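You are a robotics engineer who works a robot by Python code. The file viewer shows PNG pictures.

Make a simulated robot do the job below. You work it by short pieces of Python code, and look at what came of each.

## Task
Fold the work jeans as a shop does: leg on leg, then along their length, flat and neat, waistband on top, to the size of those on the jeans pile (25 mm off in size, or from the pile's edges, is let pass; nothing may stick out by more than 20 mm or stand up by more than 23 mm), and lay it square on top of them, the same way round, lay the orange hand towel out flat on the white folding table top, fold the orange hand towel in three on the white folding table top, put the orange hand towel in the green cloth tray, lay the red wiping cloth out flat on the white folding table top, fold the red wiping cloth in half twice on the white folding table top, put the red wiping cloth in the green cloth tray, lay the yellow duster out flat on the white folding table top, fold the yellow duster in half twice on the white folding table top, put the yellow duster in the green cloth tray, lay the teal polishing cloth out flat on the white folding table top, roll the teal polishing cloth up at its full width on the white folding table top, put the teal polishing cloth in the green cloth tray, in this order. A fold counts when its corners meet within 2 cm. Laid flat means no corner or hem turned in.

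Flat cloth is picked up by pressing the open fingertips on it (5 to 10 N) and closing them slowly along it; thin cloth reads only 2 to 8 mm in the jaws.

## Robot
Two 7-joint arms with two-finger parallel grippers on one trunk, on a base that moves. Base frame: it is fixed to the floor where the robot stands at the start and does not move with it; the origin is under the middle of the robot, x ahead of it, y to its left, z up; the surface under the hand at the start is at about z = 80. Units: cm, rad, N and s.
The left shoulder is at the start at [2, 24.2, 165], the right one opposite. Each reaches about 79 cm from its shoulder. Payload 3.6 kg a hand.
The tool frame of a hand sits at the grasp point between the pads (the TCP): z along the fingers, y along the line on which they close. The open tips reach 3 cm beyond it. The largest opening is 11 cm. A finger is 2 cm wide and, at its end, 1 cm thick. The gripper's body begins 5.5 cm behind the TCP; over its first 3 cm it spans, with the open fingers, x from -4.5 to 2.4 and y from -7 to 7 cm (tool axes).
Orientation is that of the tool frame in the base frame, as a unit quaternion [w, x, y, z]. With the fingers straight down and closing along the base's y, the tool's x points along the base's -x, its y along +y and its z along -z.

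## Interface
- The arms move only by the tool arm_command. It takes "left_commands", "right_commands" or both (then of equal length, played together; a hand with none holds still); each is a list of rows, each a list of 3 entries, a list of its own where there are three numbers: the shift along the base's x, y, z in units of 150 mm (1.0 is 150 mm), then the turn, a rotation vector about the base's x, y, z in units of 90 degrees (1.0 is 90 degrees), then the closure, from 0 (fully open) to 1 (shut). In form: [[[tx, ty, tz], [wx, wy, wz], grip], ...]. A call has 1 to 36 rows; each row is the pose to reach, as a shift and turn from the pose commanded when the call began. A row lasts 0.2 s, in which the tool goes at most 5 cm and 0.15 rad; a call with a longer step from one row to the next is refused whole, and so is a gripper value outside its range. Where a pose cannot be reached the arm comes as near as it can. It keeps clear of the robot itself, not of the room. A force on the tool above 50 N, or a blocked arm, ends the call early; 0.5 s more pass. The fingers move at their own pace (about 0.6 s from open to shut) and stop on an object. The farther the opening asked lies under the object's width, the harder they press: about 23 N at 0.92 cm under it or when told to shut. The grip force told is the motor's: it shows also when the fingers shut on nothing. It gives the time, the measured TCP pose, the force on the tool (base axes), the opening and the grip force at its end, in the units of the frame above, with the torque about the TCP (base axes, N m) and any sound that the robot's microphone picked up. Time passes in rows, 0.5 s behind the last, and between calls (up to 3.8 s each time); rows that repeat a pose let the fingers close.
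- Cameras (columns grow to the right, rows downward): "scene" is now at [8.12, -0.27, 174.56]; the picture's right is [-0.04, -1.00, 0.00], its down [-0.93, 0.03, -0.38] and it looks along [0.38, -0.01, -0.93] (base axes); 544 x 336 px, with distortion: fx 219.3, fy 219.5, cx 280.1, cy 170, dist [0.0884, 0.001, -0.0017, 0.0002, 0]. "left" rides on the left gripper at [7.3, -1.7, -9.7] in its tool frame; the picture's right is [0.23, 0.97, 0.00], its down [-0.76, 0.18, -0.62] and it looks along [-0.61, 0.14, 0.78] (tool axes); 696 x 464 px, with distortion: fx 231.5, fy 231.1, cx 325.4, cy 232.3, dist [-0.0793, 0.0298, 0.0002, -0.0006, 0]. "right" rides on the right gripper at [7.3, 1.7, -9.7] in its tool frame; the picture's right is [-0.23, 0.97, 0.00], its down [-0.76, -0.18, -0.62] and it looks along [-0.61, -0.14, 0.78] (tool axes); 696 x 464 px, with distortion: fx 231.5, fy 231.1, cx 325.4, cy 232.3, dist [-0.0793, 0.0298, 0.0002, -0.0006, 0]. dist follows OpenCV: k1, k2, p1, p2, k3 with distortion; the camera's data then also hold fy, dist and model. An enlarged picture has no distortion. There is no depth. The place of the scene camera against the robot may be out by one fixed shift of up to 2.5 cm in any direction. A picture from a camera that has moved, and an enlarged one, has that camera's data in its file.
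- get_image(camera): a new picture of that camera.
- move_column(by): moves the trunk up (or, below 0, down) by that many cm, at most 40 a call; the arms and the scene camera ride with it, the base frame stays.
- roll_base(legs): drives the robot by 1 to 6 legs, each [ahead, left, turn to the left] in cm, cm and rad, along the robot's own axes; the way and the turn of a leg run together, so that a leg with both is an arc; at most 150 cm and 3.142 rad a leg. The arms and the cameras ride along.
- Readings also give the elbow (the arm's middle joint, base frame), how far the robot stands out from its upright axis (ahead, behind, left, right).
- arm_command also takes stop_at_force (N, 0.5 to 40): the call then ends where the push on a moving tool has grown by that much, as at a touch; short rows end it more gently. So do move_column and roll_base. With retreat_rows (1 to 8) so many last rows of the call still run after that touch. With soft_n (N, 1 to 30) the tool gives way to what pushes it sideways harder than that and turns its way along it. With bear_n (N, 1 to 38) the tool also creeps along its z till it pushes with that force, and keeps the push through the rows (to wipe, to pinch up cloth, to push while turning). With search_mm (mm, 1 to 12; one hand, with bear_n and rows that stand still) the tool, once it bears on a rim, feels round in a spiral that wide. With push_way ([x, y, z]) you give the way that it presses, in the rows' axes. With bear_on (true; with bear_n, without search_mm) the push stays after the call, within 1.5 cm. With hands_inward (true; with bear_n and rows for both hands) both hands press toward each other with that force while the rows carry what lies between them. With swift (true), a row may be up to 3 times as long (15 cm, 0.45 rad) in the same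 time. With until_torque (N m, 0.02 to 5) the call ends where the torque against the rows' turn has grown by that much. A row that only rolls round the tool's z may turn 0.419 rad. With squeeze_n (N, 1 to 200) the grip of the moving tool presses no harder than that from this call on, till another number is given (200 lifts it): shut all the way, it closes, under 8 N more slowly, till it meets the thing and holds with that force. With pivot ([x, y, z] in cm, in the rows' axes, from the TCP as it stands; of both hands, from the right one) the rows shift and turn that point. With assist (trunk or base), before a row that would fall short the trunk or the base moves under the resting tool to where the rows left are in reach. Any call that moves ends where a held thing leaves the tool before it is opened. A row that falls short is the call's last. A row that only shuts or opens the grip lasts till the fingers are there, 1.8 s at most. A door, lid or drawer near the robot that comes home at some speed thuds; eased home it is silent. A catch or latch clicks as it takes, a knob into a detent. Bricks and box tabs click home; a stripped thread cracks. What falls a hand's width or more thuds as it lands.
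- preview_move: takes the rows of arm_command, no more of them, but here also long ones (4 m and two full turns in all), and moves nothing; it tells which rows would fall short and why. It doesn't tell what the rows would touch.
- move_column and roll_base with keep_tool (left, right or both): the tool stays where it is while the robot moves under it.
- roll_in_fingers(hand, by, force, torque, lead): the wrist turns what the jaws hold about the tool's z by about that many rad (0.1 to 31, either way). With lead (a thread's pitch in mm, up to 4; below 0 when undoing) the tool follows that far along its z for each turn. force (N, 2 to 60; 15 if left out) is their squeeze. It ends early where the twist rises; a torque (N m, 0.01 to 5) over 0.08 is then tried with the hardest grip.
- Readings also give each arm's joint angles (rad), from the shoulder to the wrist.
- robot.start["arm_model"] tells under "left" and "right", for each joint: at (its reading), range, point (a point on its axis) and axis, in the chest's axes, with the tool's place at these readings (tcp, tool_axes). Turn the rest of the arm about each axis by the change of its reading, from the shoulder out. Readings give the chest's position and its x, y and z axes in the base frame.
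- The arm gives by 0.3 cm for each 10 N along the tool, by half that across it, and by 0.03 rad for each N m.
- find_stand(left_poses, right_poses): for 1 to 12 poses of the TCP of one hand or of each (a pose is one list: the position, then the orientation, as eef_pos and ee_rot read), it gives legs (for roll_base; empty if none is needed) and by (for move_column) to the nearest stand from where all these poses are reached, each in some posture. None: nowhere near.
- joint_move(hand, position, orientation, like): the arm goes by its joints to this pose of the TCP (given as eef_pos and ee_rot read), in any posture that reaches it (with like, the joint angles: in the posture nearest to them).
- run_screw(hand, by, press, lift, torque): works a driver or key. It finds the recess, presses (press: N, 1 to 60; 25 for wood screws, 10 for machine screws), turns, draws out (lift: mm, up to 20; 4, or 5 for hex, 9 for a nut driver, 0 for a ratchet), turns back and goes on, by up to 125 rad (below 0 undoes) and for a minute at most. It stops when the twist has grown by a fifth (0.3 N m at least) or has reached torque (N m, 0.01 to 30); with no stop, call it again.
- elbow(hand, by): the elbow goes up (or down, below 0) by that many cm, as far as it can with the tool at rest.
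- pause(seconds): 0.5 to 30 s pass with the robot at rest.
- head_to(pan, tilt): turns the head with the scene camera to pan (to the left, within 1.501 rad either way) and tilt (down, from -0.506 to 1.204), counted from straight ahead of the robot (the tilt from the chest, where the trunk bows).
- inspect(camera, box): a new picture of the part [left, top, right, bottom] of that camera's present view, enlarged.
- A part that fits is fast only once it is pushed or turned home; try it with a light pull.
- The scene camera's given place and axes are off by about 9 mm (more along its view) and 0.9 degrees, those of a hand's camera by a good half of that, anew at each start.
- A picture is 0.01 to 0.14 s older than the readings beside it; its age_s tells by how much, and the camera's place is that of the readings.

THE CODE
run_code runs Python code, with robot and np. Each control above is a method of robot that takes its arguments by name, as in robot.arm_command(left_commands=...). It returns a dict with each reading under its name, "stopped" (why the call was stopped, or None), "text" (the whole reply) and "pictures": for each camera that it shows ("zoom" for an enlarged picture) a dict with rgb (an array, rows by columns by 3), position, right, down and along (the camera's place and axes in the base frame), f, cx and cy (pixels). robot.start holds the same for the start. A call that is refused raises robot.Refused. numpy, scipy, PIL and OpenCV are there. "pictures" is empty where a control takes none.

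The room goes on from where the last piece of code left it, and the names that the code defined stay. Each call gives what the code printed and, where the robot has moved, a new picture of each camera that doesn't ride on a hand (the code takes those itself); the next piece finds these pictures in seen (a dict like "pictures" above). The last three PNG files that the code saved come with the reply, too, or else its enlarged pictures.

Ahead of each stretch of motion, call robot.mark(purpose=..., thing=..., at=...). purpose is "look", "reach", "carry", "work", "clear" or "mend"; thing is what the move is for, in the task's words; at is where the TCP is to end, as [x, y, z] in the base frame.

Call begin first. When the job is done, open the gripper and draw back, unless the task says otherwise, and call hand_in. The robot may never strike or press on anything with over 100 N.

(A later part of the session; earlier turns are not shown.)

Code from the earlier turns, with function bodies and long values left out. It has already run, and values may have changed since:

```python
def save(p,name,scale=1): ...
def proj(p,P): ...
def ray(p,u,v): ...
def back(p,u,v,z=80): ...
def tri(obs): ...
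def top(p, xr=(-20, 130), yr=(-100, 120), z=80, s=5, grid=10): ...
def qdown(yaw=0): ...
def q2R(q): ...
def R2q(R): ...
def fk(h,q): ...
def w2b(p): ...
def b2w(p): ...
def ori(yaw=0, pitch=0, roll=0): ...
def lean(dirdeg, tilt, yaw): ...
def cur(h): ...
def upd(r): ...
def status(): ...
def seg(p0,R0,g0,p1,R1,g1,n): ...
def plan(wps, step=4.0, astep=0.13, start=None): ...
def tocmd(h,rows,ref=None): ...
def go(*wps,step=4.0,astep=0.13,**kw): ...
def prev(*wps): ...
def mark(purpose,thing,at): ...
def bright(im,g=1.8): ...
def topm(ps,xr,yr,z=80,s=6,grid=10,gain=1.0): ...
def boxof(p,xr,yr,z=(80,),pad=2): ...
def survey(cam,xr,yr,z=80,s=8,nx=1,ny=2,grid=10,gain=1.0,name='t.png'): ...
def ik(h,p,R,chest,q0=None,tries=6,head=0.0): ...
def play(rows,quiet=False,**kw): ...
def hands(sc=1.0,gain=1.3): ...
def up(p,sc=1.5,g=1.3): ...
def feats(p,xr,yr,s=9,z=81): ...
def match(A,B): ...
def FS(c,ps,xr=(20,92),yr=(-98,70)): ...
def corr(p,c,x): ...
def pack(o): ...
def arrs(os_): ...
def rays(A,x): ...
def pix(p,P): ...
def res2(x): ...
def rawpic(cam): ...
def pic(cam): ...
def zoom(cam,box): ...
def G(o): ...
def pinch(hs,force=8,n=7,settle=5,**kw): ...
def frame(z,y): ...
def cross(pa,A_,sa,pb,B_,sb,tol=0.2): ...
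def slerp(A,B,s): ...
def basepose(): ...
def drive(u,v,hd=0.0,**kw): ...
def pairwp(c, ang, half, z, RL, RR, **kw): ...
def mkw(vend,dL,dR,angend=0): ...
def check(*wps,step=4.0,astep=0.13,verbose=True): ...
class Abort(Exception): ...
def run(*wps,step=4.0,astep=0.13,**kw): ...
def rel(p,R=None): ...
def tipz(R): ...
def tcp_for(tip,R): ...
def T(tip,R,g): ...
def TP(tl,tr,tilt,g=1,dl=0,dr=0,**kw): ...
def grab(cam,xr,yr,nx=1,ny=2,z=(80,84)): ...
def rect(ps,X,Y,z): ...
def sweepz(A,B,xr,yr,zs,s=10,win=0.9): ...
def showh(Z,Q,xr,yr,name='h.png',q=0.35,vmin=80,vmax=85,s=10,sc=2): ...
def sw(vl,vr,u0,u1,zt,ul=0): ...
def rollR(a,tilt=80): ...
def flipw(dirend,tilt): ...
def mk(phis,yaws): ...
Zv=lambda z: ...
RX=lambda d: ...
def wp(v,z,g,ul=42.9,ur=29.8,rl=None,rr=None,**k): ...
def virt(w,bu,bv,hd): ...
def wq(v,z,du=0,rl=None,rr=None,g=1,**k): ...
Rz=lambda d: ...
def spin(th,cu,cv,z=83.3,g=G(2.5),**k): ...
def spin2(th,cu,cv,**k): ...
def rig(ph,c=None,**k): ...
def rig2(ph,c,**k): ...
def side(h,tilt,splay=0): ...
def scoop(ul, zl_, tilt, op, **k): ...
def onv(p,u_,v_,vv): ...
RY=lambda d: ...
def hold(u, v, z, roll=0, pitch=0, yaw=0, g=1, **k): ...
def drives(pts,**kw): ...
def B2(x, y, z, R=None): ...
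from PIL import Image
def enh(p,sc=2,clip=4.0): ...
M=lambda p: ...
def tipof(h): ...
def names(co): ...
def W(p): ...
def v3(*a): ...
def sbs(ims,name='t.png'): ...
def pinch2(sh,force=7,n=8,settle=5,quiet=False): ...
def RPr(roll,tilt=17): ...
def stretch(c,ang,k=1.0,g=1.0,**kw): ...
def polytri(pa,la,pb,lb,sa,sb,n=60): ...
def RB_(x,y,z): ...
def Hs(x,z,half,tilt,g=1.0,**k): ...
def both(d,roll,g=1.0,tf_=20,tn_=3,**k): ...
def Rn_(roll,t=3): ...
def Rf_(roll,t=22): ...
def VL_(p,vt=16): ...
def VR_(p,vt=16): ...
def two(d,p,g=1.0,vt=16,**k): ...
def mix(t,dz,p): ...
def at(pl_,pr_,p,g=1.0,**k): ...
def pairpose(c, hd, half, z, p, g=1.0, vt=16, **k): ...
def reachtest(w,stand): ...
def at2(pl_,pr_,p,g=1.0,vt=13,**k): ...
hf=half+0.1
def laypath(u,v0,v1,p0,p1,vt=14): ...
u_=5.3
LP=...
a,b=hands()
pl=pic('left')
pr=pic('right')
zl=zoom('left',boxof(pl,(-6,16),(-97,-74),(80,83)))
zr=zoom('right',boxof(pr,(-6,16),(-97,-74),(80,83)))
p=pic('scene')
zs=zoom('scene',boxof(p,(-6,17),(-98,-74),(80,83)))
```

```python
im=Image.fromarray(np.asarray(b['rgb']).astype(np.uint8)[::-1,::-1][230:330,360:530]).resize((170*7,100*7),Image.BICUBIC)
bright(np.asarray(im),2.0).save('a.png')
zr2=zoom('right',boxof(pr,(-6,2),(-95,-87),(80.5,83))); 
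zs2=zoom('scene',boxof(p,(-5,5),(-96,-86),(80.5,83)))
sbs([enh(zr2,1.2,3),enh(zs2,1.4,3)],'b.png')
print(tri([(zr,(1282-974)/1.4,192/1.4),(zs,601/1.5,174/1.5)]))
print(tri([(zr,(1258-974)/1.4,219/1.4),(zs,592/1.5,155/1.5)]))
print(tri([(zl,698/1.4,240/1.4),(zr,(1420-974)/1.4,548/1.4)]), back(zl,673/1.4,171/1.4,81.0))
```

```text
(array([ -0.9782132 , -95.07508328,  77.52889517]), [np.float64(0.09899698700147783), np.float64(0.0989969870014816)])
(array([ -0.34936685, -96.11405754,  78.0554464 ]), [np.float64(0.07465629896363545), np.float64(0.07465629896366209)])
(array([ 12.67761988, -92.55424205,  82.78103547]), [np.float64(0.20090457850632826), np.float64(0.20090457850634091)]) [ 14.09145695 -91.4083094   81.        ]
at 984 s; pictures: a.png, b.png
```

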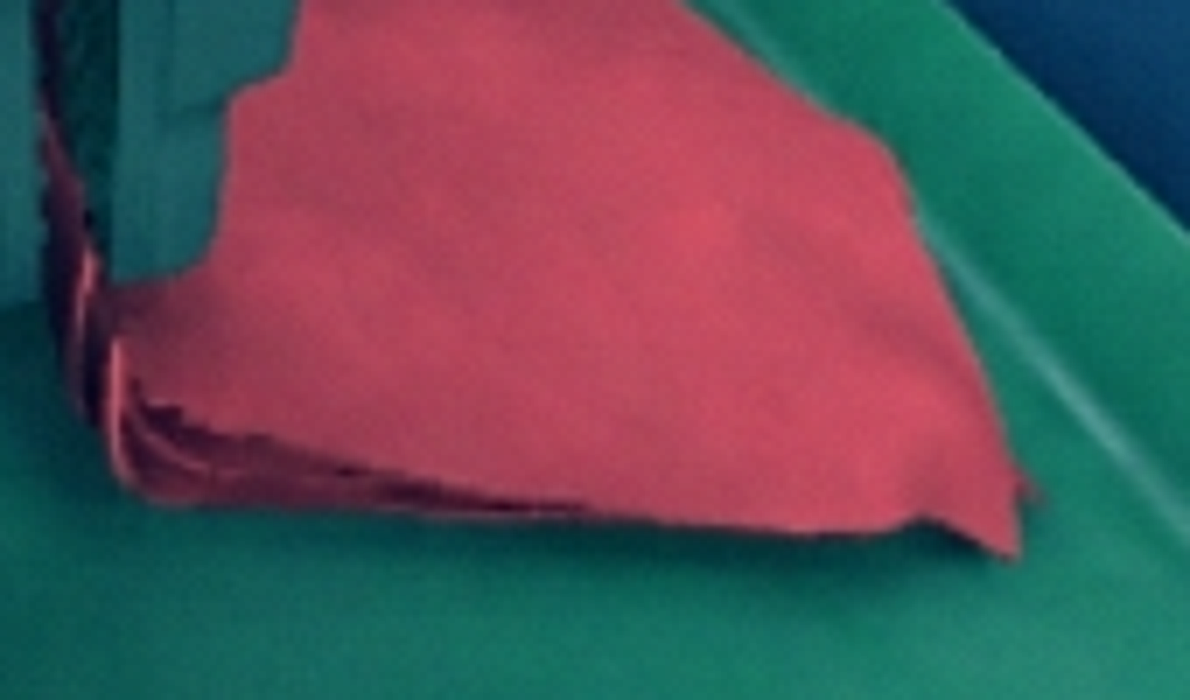

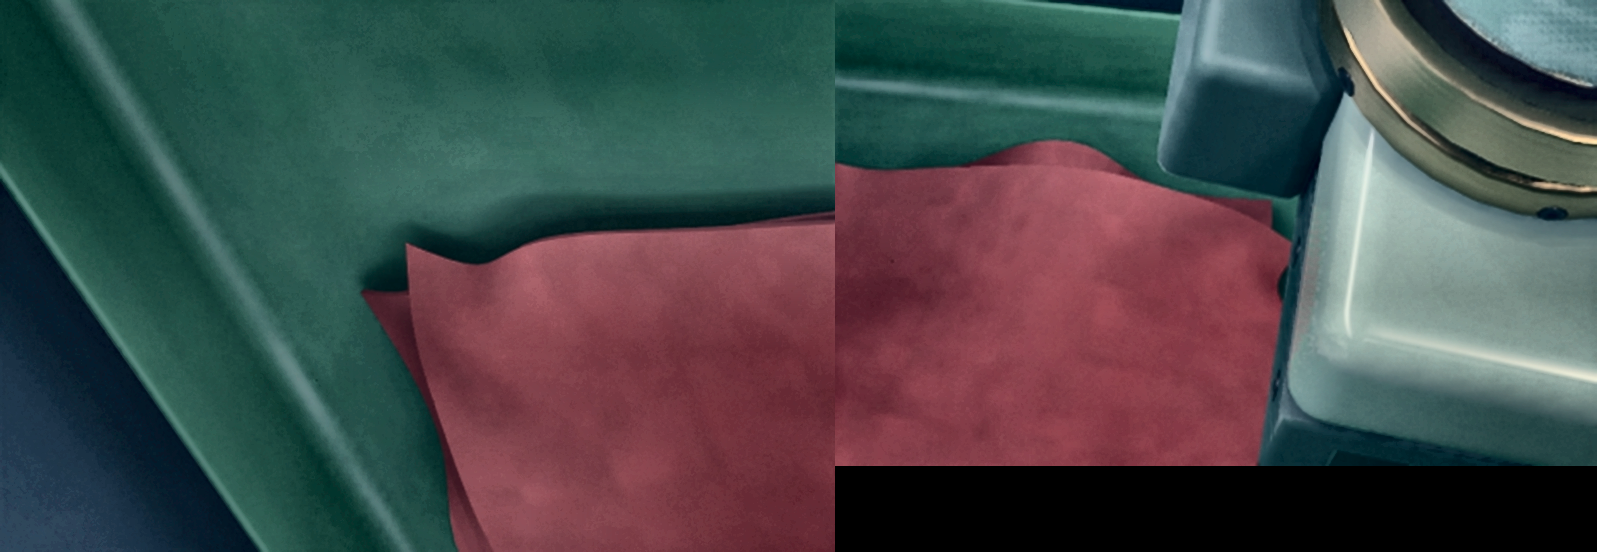

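```python
psY=survey('scene',(18,72),(-100,-48),z=81,s=16,nx=2,ny=2,grid=5,gain=1.2,name='a.png')
p=pic('scene'); zY=zoom('scene',boxof(p,(30,64),(-84,-54),(80,86))); zTl=zoom('scene',boxof(p,(19,48),(-98,-65),(80,86)))
sbs([enh(zY,2,2.5)],'b.png'); sbs([enh(zTl,2,2.5)],'c.png')
```

```text
at 984 s; pictures: a.png, b.png, c.png
```

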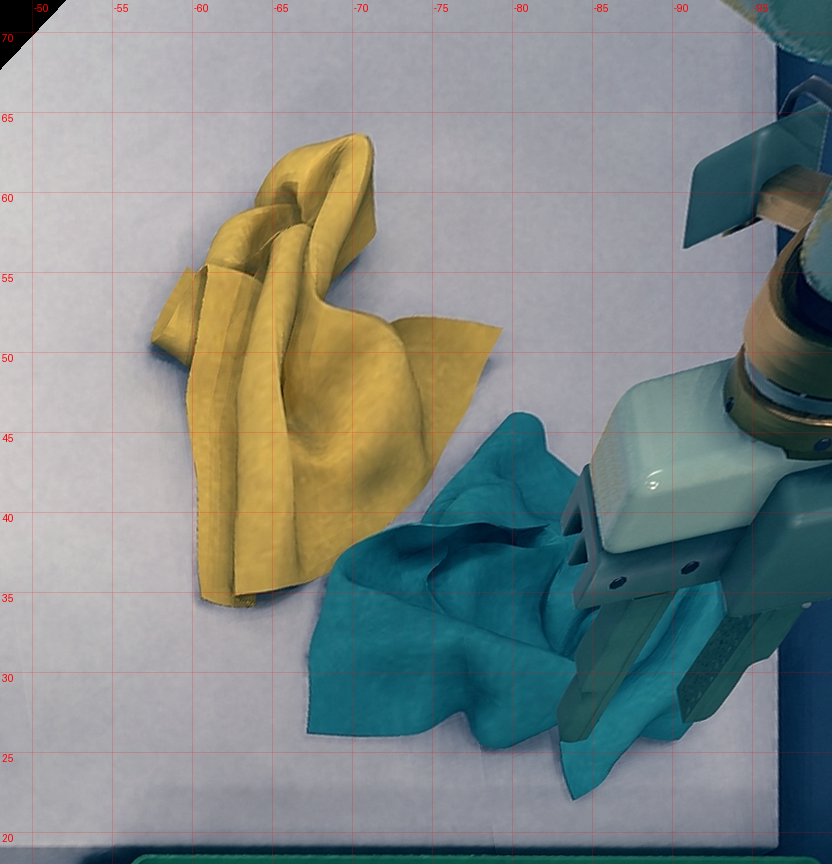

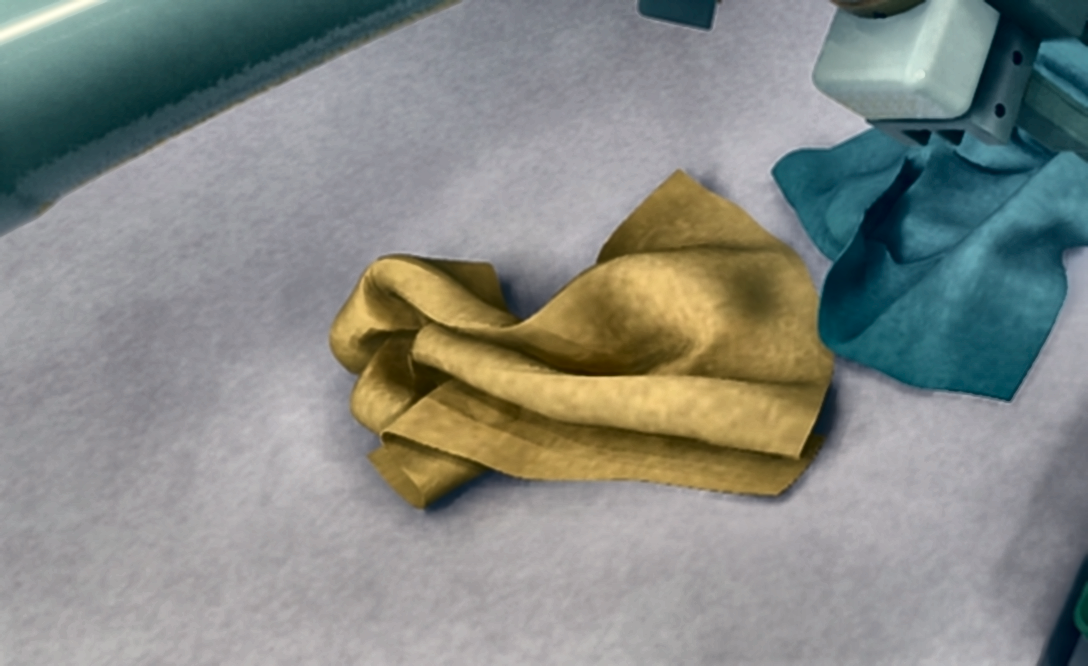

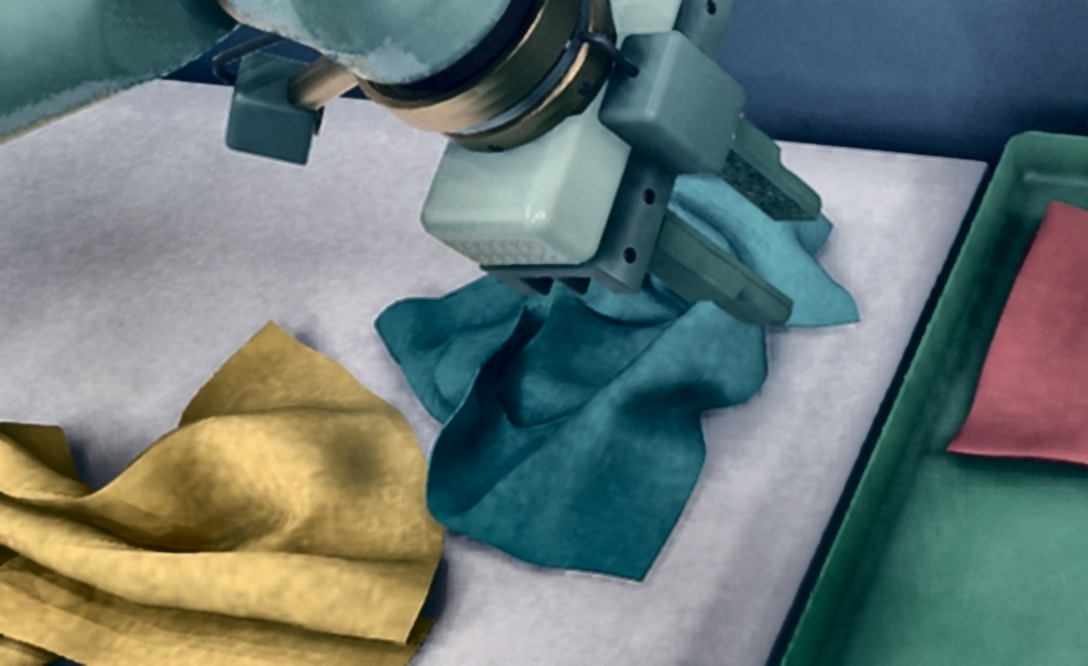

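```python
mark('reach','yellow duster',(35.5,-61,83.5))
drive(-7.5,-18.5,-55)
pl=pic('left'); p=pic('scene')
zl=zoom('left',boxof(pl,(30,64),(-82,-54),(80,85))); zl2=zoom('left',boxof(pl,(31,42),(-68,-57),(80,84)))
zs=zoom('scene',boxof(p,(30,44),(-70,-56),(80,85)))
sbs([enh(zl,1.4,2.5),enh(zl2,1.4,2.5)],'b.png'); sbs([enh(zs,1.6,2.5)],'c.png')
topm([pl,zl],(28,68),(-84,-52),80.4,20,5,1.3).save('a.png')
```

```text
left p [ 41.3 -52.  100.6] z [-0.07 -0.4  -0.91] y [ 0.42 -0.84  0.34] F [ 0.1  0.2 -0.2] open 3.25 gf 0.1 q [ 1.26  0.78 -1.26  1.6  -2.23  1.38  1.74] elb [ 44. -15. 118.]
right p [ 20.6 -62.6 100.7] z [ 0.36 -0.19 -0.91] y [-0.42  0.84 -0.34] F [ 0.5 -0.1 -0.6] open 3.24 gf 0.1 q [ 1.46  0.37 -1.6   1.65 -2.5   1.44  2.63] elb [-14. -66. 121.]
base [ -8.1 -18.4] -0.956 chest [ -6.  -21.  126.9] stands [59.9, 30.4, 51.5, 38.6] t 986.0 stopped None
at 986 s; pictures: scene, b.png, c.png, a.png
```

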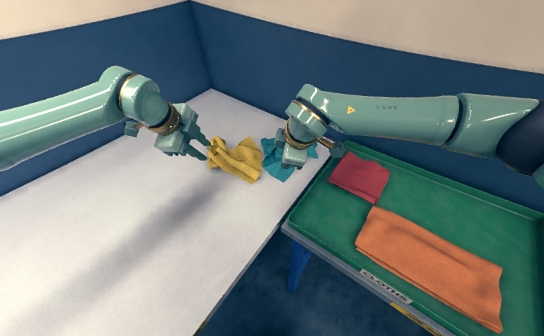

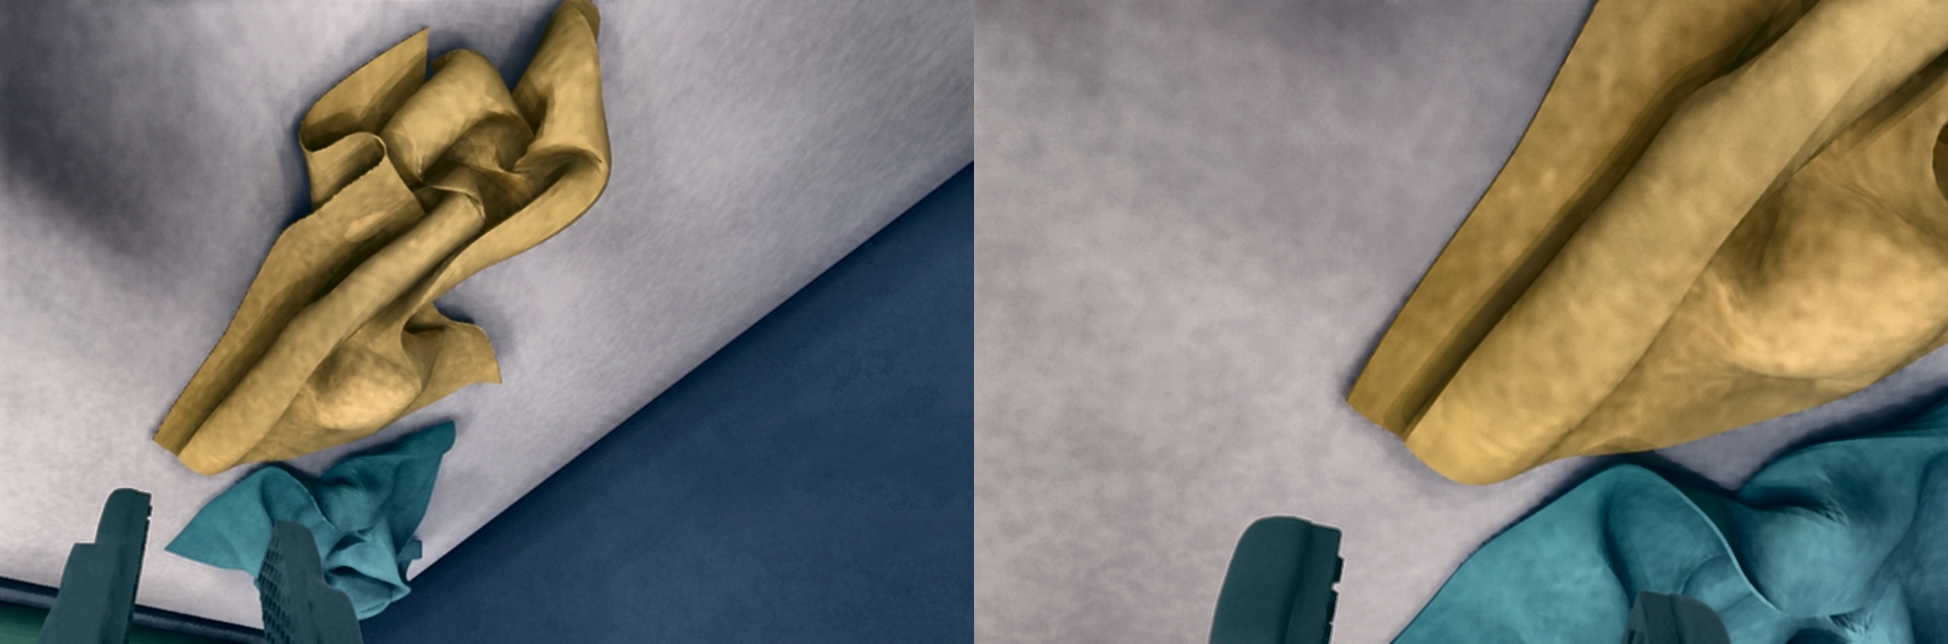

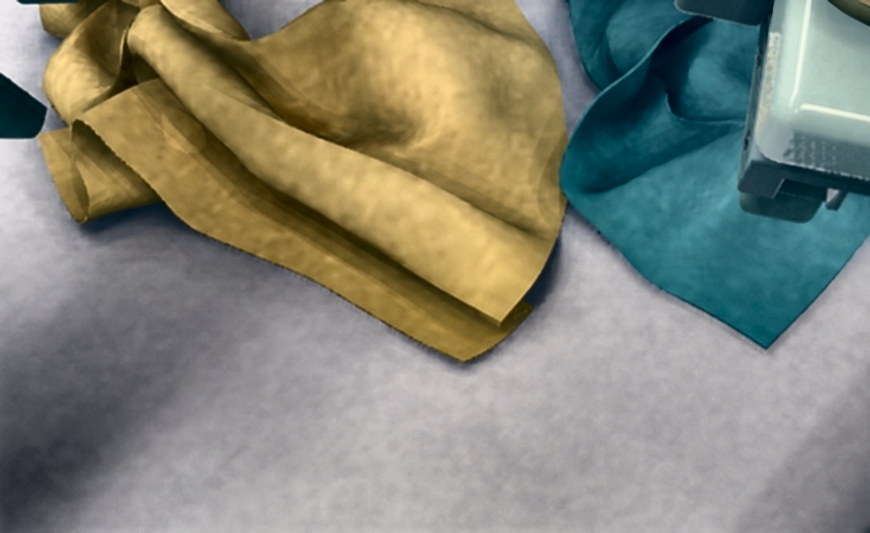

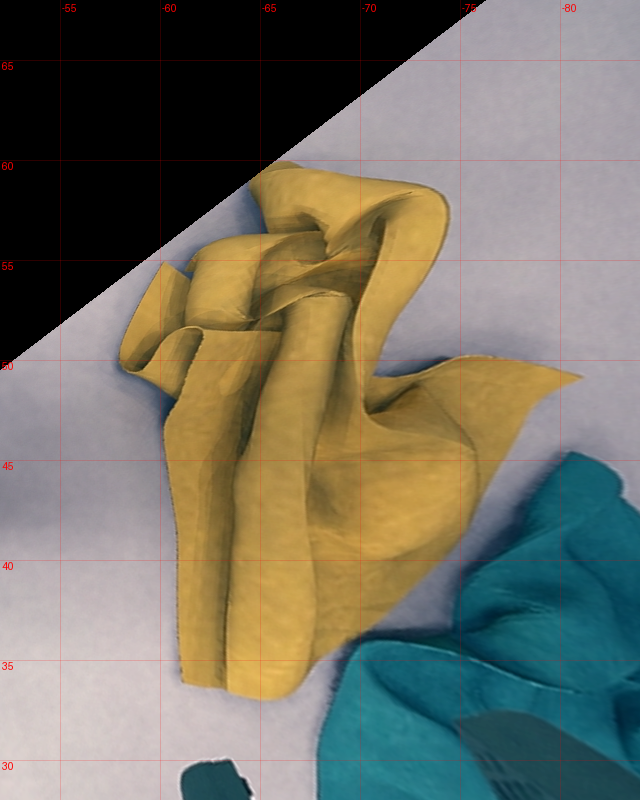

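```python
print('ridge end',tri([(zl2,430/1.4,440/1.4),(zs,501/1.6,323/1.6)]))
print('corner B',tri([(zl2,(1347-974)/1.4,402/1.4),(zs,463/1.6,362/1.6)]), back(zl2,(1347-974)/1.4,402/1.4,80.2))
RB0=RY(-3)*lean(-90,8,270)
Rm=RY(-3)*lean(-90,14,240)
wa=dict(left=T(v3(38,-56,90),Rm,G(3.2)))
wb=dict(left=T(v3(35.1,-60.3,82.3),RB0,G(3.2)),step=3)
wc=dict(left=T(v3(35.1,-62.2,80.3),RB0,G(3.2)),step=1)
print(check(wa,wb,wc))
```

```text
ridge end (array([ 34.18601002, -62.36212082,  81.52802083]), [np.float64(0.1636978061686603), np.float64(0.16369780616868046)])
corner B (array([ 34.35680548, -60.44517585,  81.23142595]), [np.float64(0.2153651007708496), np.float64(0.21536510077084436)]) [ 33.76135999 -61.3563726   80.2       ]
True
at 986 s; pictures: scene
```

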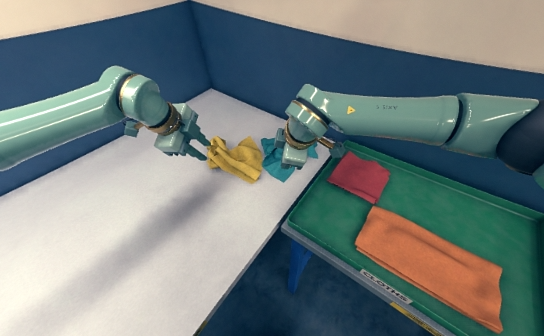

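```python
run(wa,wb); print(tipof('left'))
pl=pic('left'); zl2=zoom('left',boxof(pl,(30,42),(-67,-57),(80,83)))
sbs([enh(zl2,1.3,2.5),topm([pl,zl2],(30,42),(-68,-56),80.3,50,1,1.3)],'a.png')
```

```text
> stops so far: 1
left p [ 35.1 -59.8  85.1] z [ 0.05 -0.14 -0.99] y [1.   0.   0.05] F [-0.   0.4  0.4] open 3.25 gf 0.0 q [ 1.1   0.18 -1.25  0.87 -2.6   1.47  2.78] elb [ 33. -29. 111.]
right p [ 20.6 -62.6 100.7] z [ 0.36 -0.19 -0.91] y [-0.42  0.84 -0.34] F [-0.4  0.7  0.3] open 3.24 gf 0.1 q [ 1.46  0.37 -1.59  1.65 -2.5   1.44  2.63] elb [-14. -66. 121.]
base [ -8.1 -18.4] -0.956 chest [ -6.  -21.  126.9] stands [62.8, 30.4, 34.6, 38.5] t 989.1 stopped None
[ 35.20649483 -60.16702238  82.17135588]
at 989 s; pictures: scene, a.png
```

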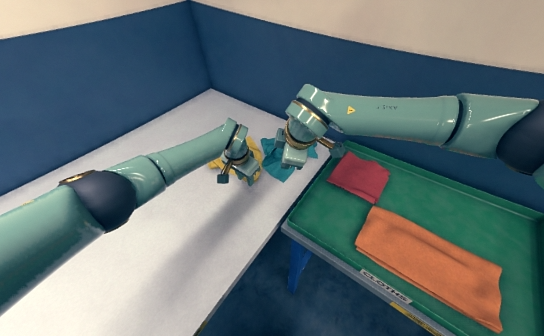

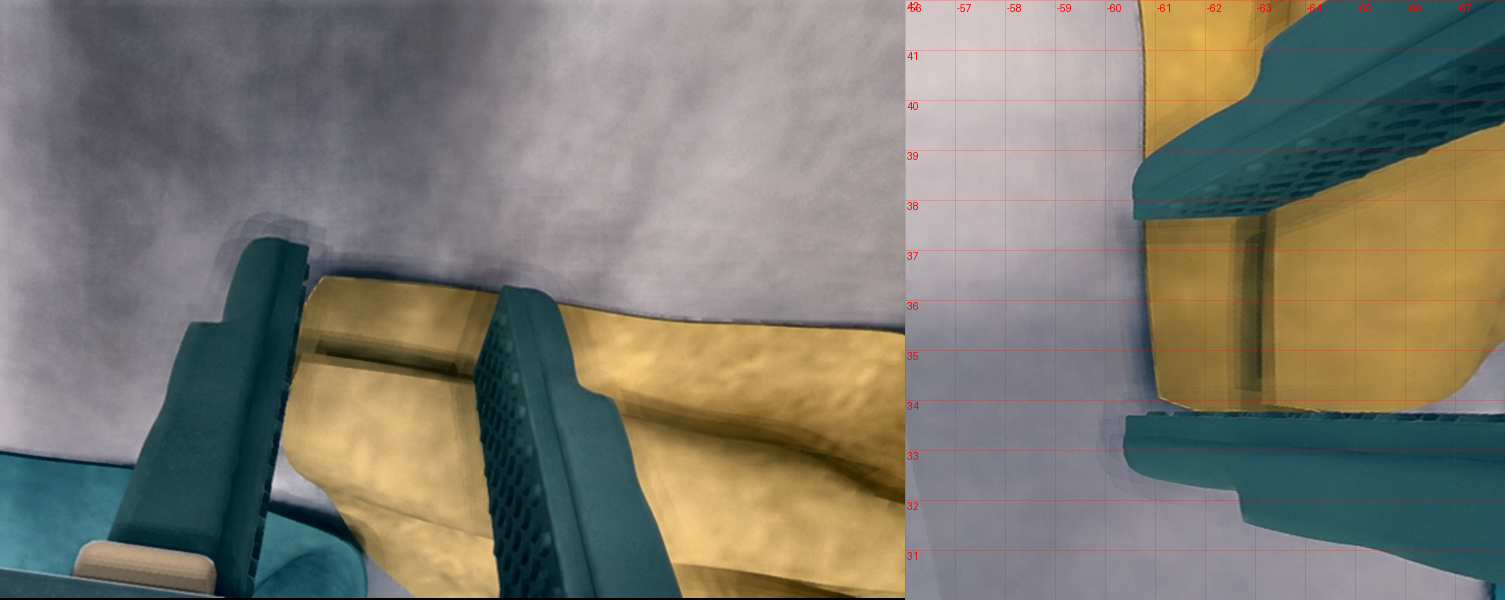

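```python
run(dict(left=T(v3(34.9,-61.2,81.2),RB0,G(3.2)),step=1.2),dict(left=T(v3(34.9,-61.75,80.75),RB0,G(3.2)),step=1))
pinch2({'left':v3(1.3,0,0)},force=6.5); print(tipof('left'))
pl=pic('left'); zl2=zoom('left',boxof(pl,(30,43),(-68,-57),(80,84)))
sbs([enh(zl2,1.3,2.5)],'a.png')
```

```text
> stops so far: 1
left p [ 34.7 -61.4  83.8] z [ 0.06 -0.14 -0.99] y [1.   0.   0.06] F [-0.7  0.5  0.4] open 3.25 gf 0.1 q [ 1.11  0.07 -1.23  0.67 -2.58  1.39  2.72] elb [ 30. -32. 111.]
right p [ 20.6 -62.6 100.7] z [ 0.36 -0.19 -0.91] y [-0.42  0.84 -0.34] F [-0.2  0.6  0.6] open 3.24 gf 0.1 q [ 1.46  0.37 -1.6   1.65 -2.5   1.44  2.63] elb [-14. -65. 121.]
base [ -8.1 -18.4] -0.956 chest [ -6.  -21.  126.9] stands [63.9, 30.4, 31.1, 38.6] t 990.1 stopped None
  > stops so far: 1
left p [ 36.1 -61.7  83.2] z [ 0.05 -0.15 -0.99] y [ 1.   -0.01  0.05] F [-0.5  0.3  6.3] open 0.0 gf 18.2 q [ 1.13  0.02 -1.2   0.52 -2.54  1.33  2.64] elb [ 29. -32. 112.]
right p [ 20.6 -62.6 100.8] z [ 0.36 -0.19 -0.91] y [-0.42  0.84 -0.34] F [ 0.1  0.6 -0.4] open 3.24 gf 0.0 q [ 1.46  0.37 -1.6   1.65 -2.5   1.44  2.63] elb [-14. -65. 121.]
base [ -8.1 -18.4] -0.956 chest [ -6.  -21.  126.9] stands [64.8, 30.4, 30.4, 38.6] t 993.1 stopped None
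[ 36.22544985 -62.08690728  80.26546363]
at 993 s; pictures: scene, a.png
```

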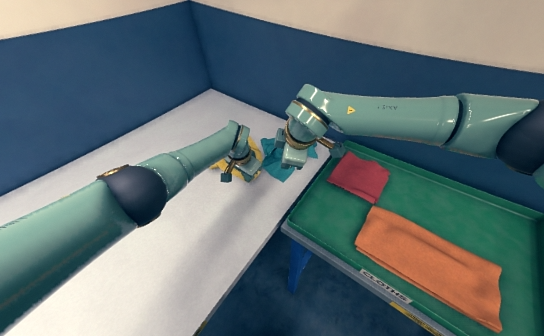

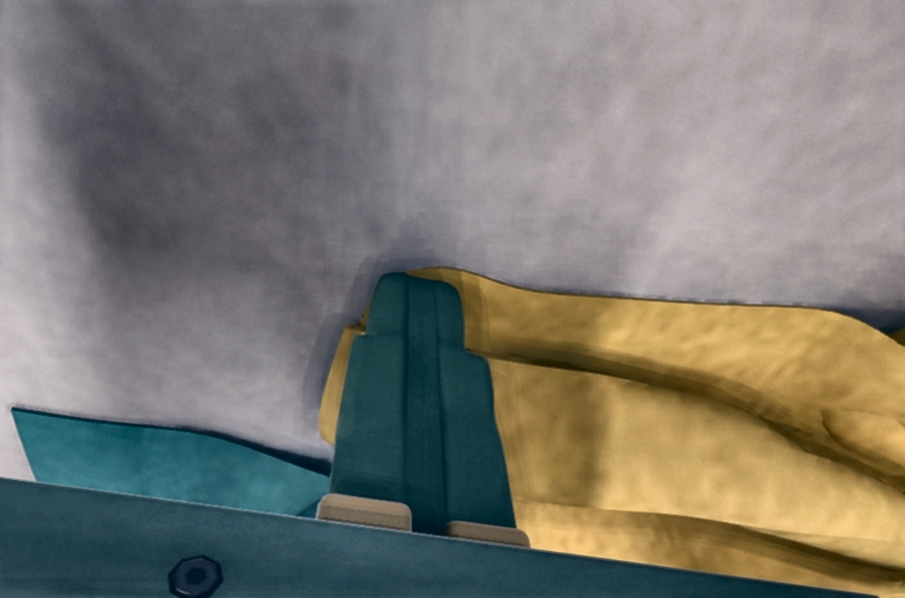

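```python
mark('mend','yellow duster',(37,-61,83.3))
RB0=RY(-0.5)*lean(-90,8,270)
run(dict(left=T(v3(36.4,-61.4,81.6),RB0,1.0),step=1.2),dict(left=T(v3(37,-60.3,82.4),RB0,G(3.2)),n=3))
pl=pic('left'); zl2=zoom('left',boxof(pl,(31,44),(-68,-57),(80,83)))
sbs([enh(zl2,1.3,2.5),topm([pl,zl2],(32,44),(-68,-56),80.3,50,1,1.3)],'a.png'); print(tipof('left'))
p=pic('scene'); zs=zoom('scene',boxof(p,(30,46),(-70,-56),(80,85))); sbs([enh(zs,1.3,2.5)],'b.png')
```

```text
> stops so far: 1
left p [ 37.  -59.7  85.2] z [ 0.01 -0.14 -0.99] y [1.   0.   0.01] F [-0.1 -0.2  0.6] open 3.18 gf 0.1 q [ 1.11  0.18 -1.22  0.78 -2.54  1.44  2.68] elb [ 33. -29. 112.]
right p [ 20.6 -62.6 100.7] z [ 0.36 -0.19 -0.91] y [-0.42  0.84 -0.34] F [ 0.4  0.  -0.2] open 3.24 gf 0.1 q [ 1.46  0.37 -1.59  1.65 -2.5   1.44  2.63] elb [-14. -65. 121.]
base [ -8.1 -18.4] -0.956 chest [ -5.9 -21.1 126.8] stands [64.0, 30.4, 34.6, 38.5] t 994.5 stopped None
[ 37.03490476 -60.15525366  82.19044905]
at 995 s; pictures: scene, a.png, b.png
```

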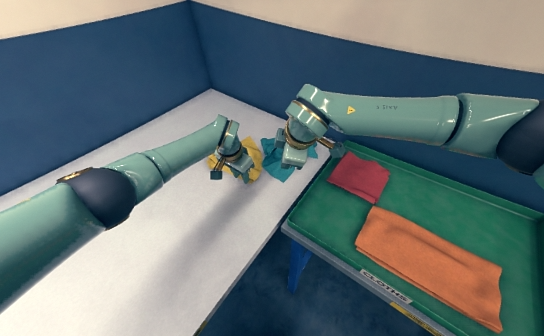

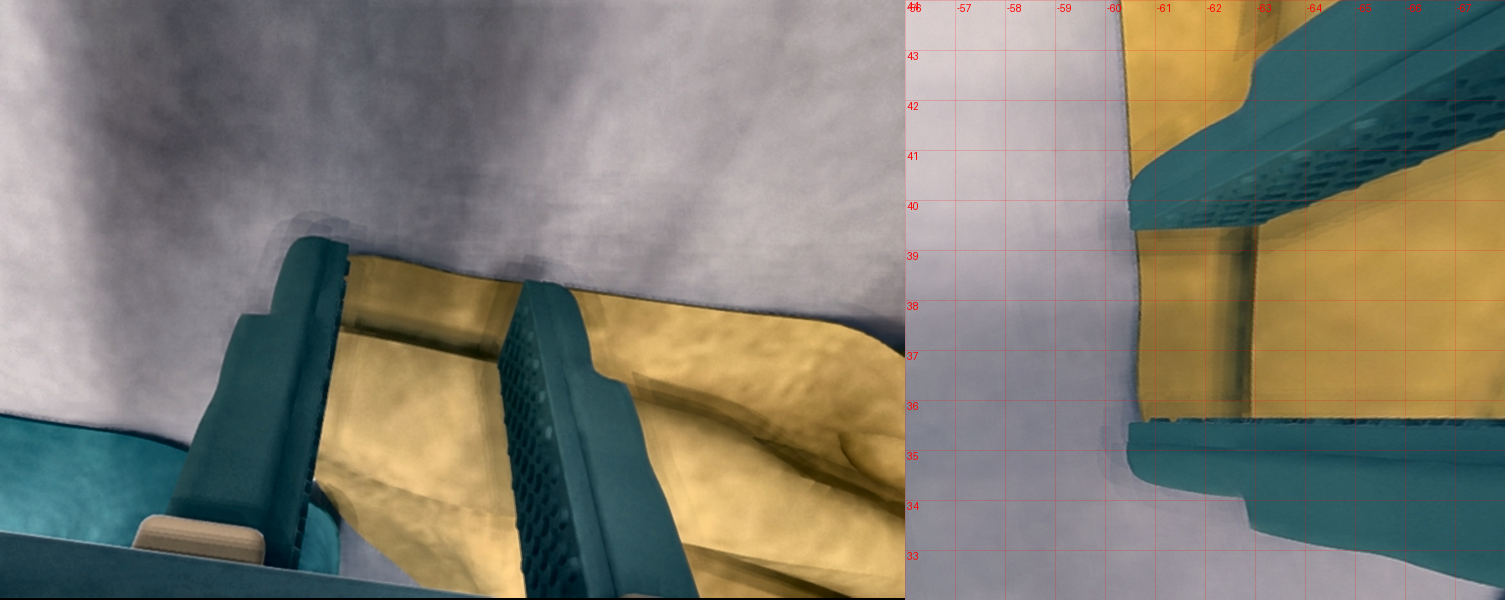

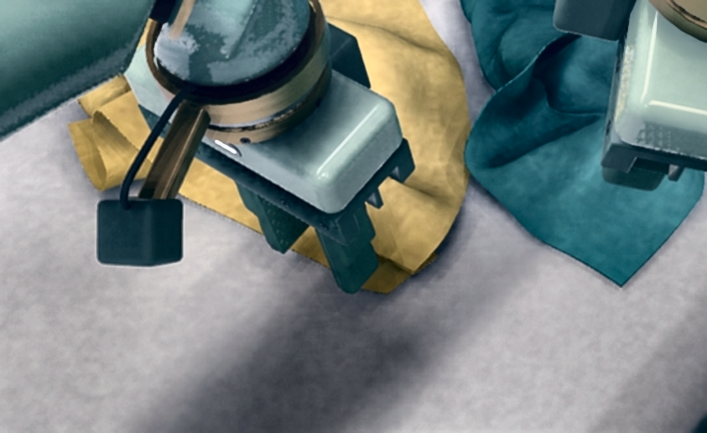

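```python
cB=back(zs,388/1.3,293/1.3,80.5); print(cB, back(pl,*proj(pl,cB[None])[0],80.5))
u0=37.3
run(dict(left=T(v3(u0,-61.1,81.2),RB0,G(3.2)),step=1.2),dict(left=T(v3(u0,-61.65,80.7),RB0,G(3.2)),step=1))
pl=pic('left'); z0=zoom('left',boxof(pl,(31,44),(-68,-57),(80,84)))
pinch2({'left':v3(0.2,0,0)},force=7); print(tipof('left'))
pl=pic('left'); zl2=zoom('left',boxof(pl,(31,44),(-68,-57),(80,84)))
sbs([enh(z0,1.2,2.5),enh(zl2,1.2,2.5)],'a.png')
```

```text
[ 34.99181819 -60.65155552  80.5       ] [ 34.9910384  -60.64938131  80.5       ]
  > stops so far: 1
left p [ 37.2 -61.3  83.8] z [ 0.01 -0.14 -0.99] y [1.   0.   0.01] F [0.5 0.  0.7] open 3.18 gf 0.1 q [ 1.14  0.04 -1.18  0.49 -2.49  1.35  2.57] elb [ 30. -32. 112.]
right p [ 20.6 -62.6 100.7] z [ 0.36 -0.19 -0.91] y [-0.42  0.84 -0.34] F [0.8 0.2 0.6] open 3.24 gf 0.1 q [ 1.46  0.37 -1.6   1.65 -2.5   1.44  2.63] elb [-14. -66. 121.]
base [ -8.1 -18.4] -0.956 chest [ -5.9 -21.2 126.8] stands [65.4, 30.4, 30.5, 38.6] t 995.5 stopped None
  > stops so far: 1
left p [ 37.4 -61.4  83.2] z [ 0.01 -0.14 -0.99] y [ 1.   -0.    0.01] F [ 0.1 -1.   7.8] open 0.01 gf 1.8 q [ 1.16 -0.03 -1.16  0.35 -2.46  1.3   2.52] elb [ 28. -33. 113.]
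right p [ 20.6 -62.6 100.8] z [ 0.36 -0.19 -0.91] y [-0.42  0.84 -0.34] F [-0.2  0.2  0.6] open 3.24 gf 0.0 q [ 1.46  0.37 -1.59  1.65 -2.5   1.44  2.63] elb [-14. -66. 121.]
base [ -8.1 -18.4] -0.956 chest [ -6.  -21.1 126.8] stands [65.6, 30.4, 30.3, 38.6] t 1004.3 stopped None
[ 37.43795132 -61.80638834  80.23939678]
at 1004 s; pictures: scene, a.png
```

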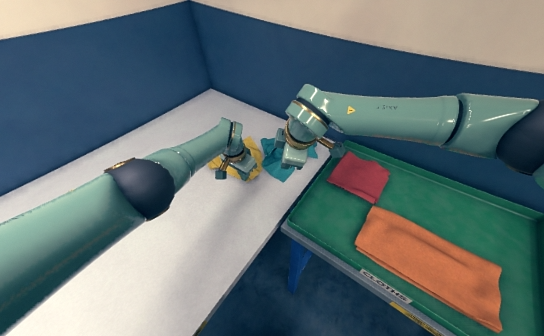

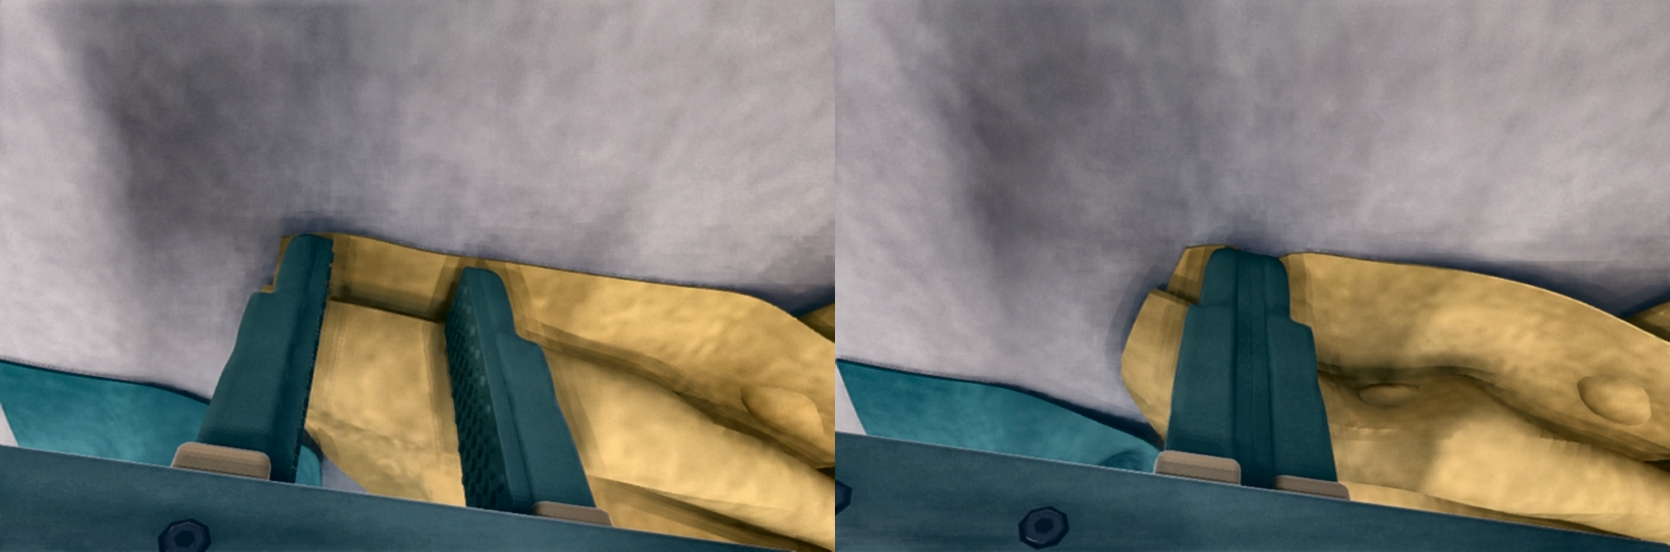

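```python
RB0=RY(-0.5)*lean(-90,11,270)
run(dict(left=T(v3(37.4,-61.6,81.3),RB0,1.0),step=1.2),dict(left=T(v3(37.4,-61.2,81.5),RB0,G(3.2)),n=3))
pl=pic('left'); zl2=zoom('left',boxof(pl,(31,44),(-68,-57),(80,83)))
sbs([enh(zl2,1.3,2.5),topm([pl,zl2],(32,44),(-68,-56),80.2,50,1,1.3)],'a.png'); print(tipof('left'))
p=pic('scene'); zs=zoom('scene',boxof(p,(30,46),(-70,-56),(80,85))); sbs([enh(zs,1.3,2.5)],'b.png')
```

```text
> stops so far: 1
left p [ 37.4 -60.6  84.2] z [ 0.01 -0.18 -0.98] y [1.   0.   0.01] F [-0.7  0.3 -0.2] open 3.19 gf 0.1 q [ 1.1   0.15 -1.19  0.7  -2.52  1.35  2.66] elb [ 32. -30. 111.]
right p [ 20.6 -62.6 100.7] z [ 0.36 -0.19 -0.91] y [-0.42  0.84 -0.34] F [ 0.1 -0.1  0.3] open 3.24 gf 0.1 q [ 1.46  0.37 -1.59  1.65 -2.5   1.44  2.63] elb [-15. -65. 121.]
base [ -8.1 -18.4] -0.956 chest [ -6.  -21.  126.8] stands [64.7, 30.4, 33.6, 38.5] t 1005.4 stopped None
[ 37.42695905 -61.19301474  81.22164192]
at 1005 s; pictures: scene, a.png, b.png
```

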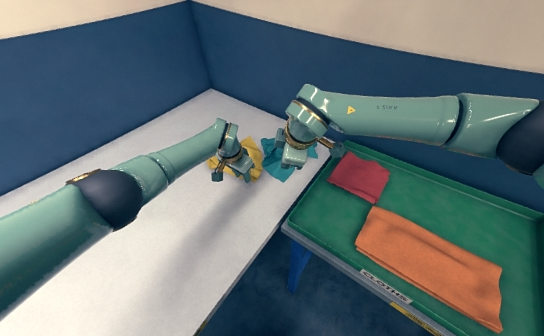

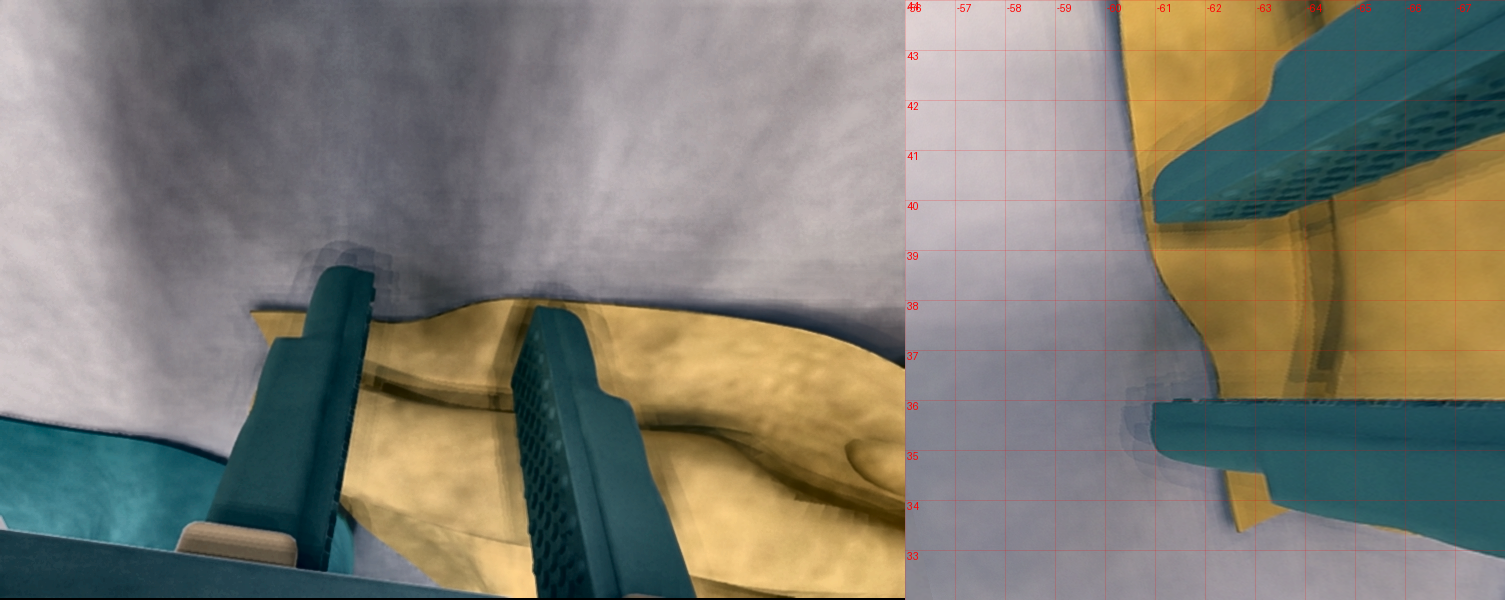

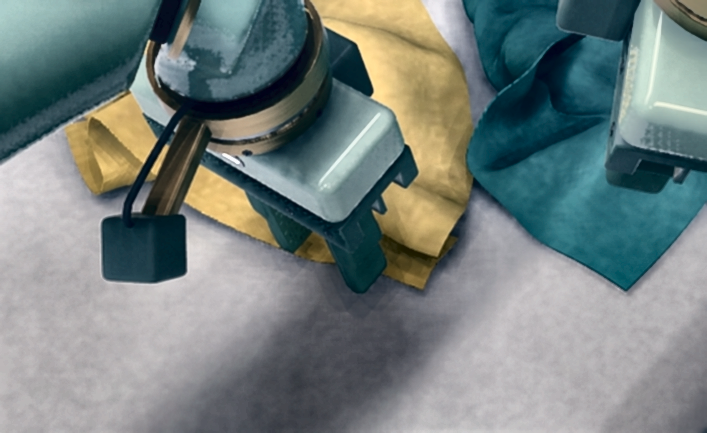

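```python
RB1=RY(4)*lean(-90,11,270); RB2=RY(4)*lean(-90,5,270)
run(dict(left=T(v3(36.2,-62.3,81.2),RB1,G(3.2)),step=1.2),dict(left=T(v3(36.2,-63.1,80.9),RB1,G(3.2)),step=1))
s_=cur('left'); t_=tipof('left')
go(dict(left=(s_[0],s_[1],G(3.2)),n=4),dict(left=T(t_+[0,8,0],RB2,G(3.2)),step=1.0),bear_n=4.5,push_way=[0,0,-1]); print(tipof('left'))
pl=pic('left'); zl2=zoom('left',boxof(pl,(29,44),(-66,-50),(80,83)))
sbs([enh(zl2,1.3,2.5),topm([pl,zl2],(28,44),(-66,-50),80.2,38,1,1.3)],'a.png')
p=pic('scene'); zs=zoom('scene',boxof(p,(28,50),(-72,-50),(80,85))); sbs([enh(zs,1.3,2.5)],'b.png')
```

```text
> stops so far: 1
left p [ 36.4 -62.3  83.8] z [-0.07 -0.19 -0.98] y [ 1.    0.   -0.08] F [0.3 0.1 0. ] open 3.19 gf 0.1 q [ 1.16 -0.01 -1.11  0.36 -2.4   1.29  2.48] elb [ 28. -34. 113.]
right p [ 20.6 -62.6 100.7] z [ 0.36 -0.19 -0.91] y [-0.42  0.84 -0.34] F [-0.4 -1.1 -0.8] open 3.24 gf 0.0 q [ 1.46  0.37 -1.59  1.65 -2.5   1.44  2.63] elb [-15. -65. 121.]
base [ -8.1 -18.4] -0.956 chest [ -5.9 -21.  126.8] stands [65.8, 30.4, 30.5, 38.5] t 1006.6 stopped None
  > stops so far: 1
left p [ 36.5 -54.8  83.3] z [-0.06 -0.09 -0.99] y [ 1.   -0.   -0.06] F [ 0.2 -0.4  4. ] open 3.19 gf 0.0 q [ 1.04  0.32 -1.23  1.   -2.5   1.5   2.71] elb [ 36. -25. 110.]
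right p [ 20.6 -62.6 100.7] z [ 0.36 -0.19 -0.91] y [-0.42  0.84 -0.34] F [ 0.5 -0.5  0. ] open 3.24 gf 0.1 q [ 1.46  0.37 -1.59  1.65 -2.5   1.44  2.63] elb [-15. -65. 121.]
base [ -8.1 -18.4] -0.956 chest [ -6.  -21.  126.8] stands [60.1, 30.4, 39.1, 38.5] t 1009.5 stopped None
[ 36.27623264 -55.10706947  80.33888539]
at 1010 s; pictures: scene, a.png, b.png
```

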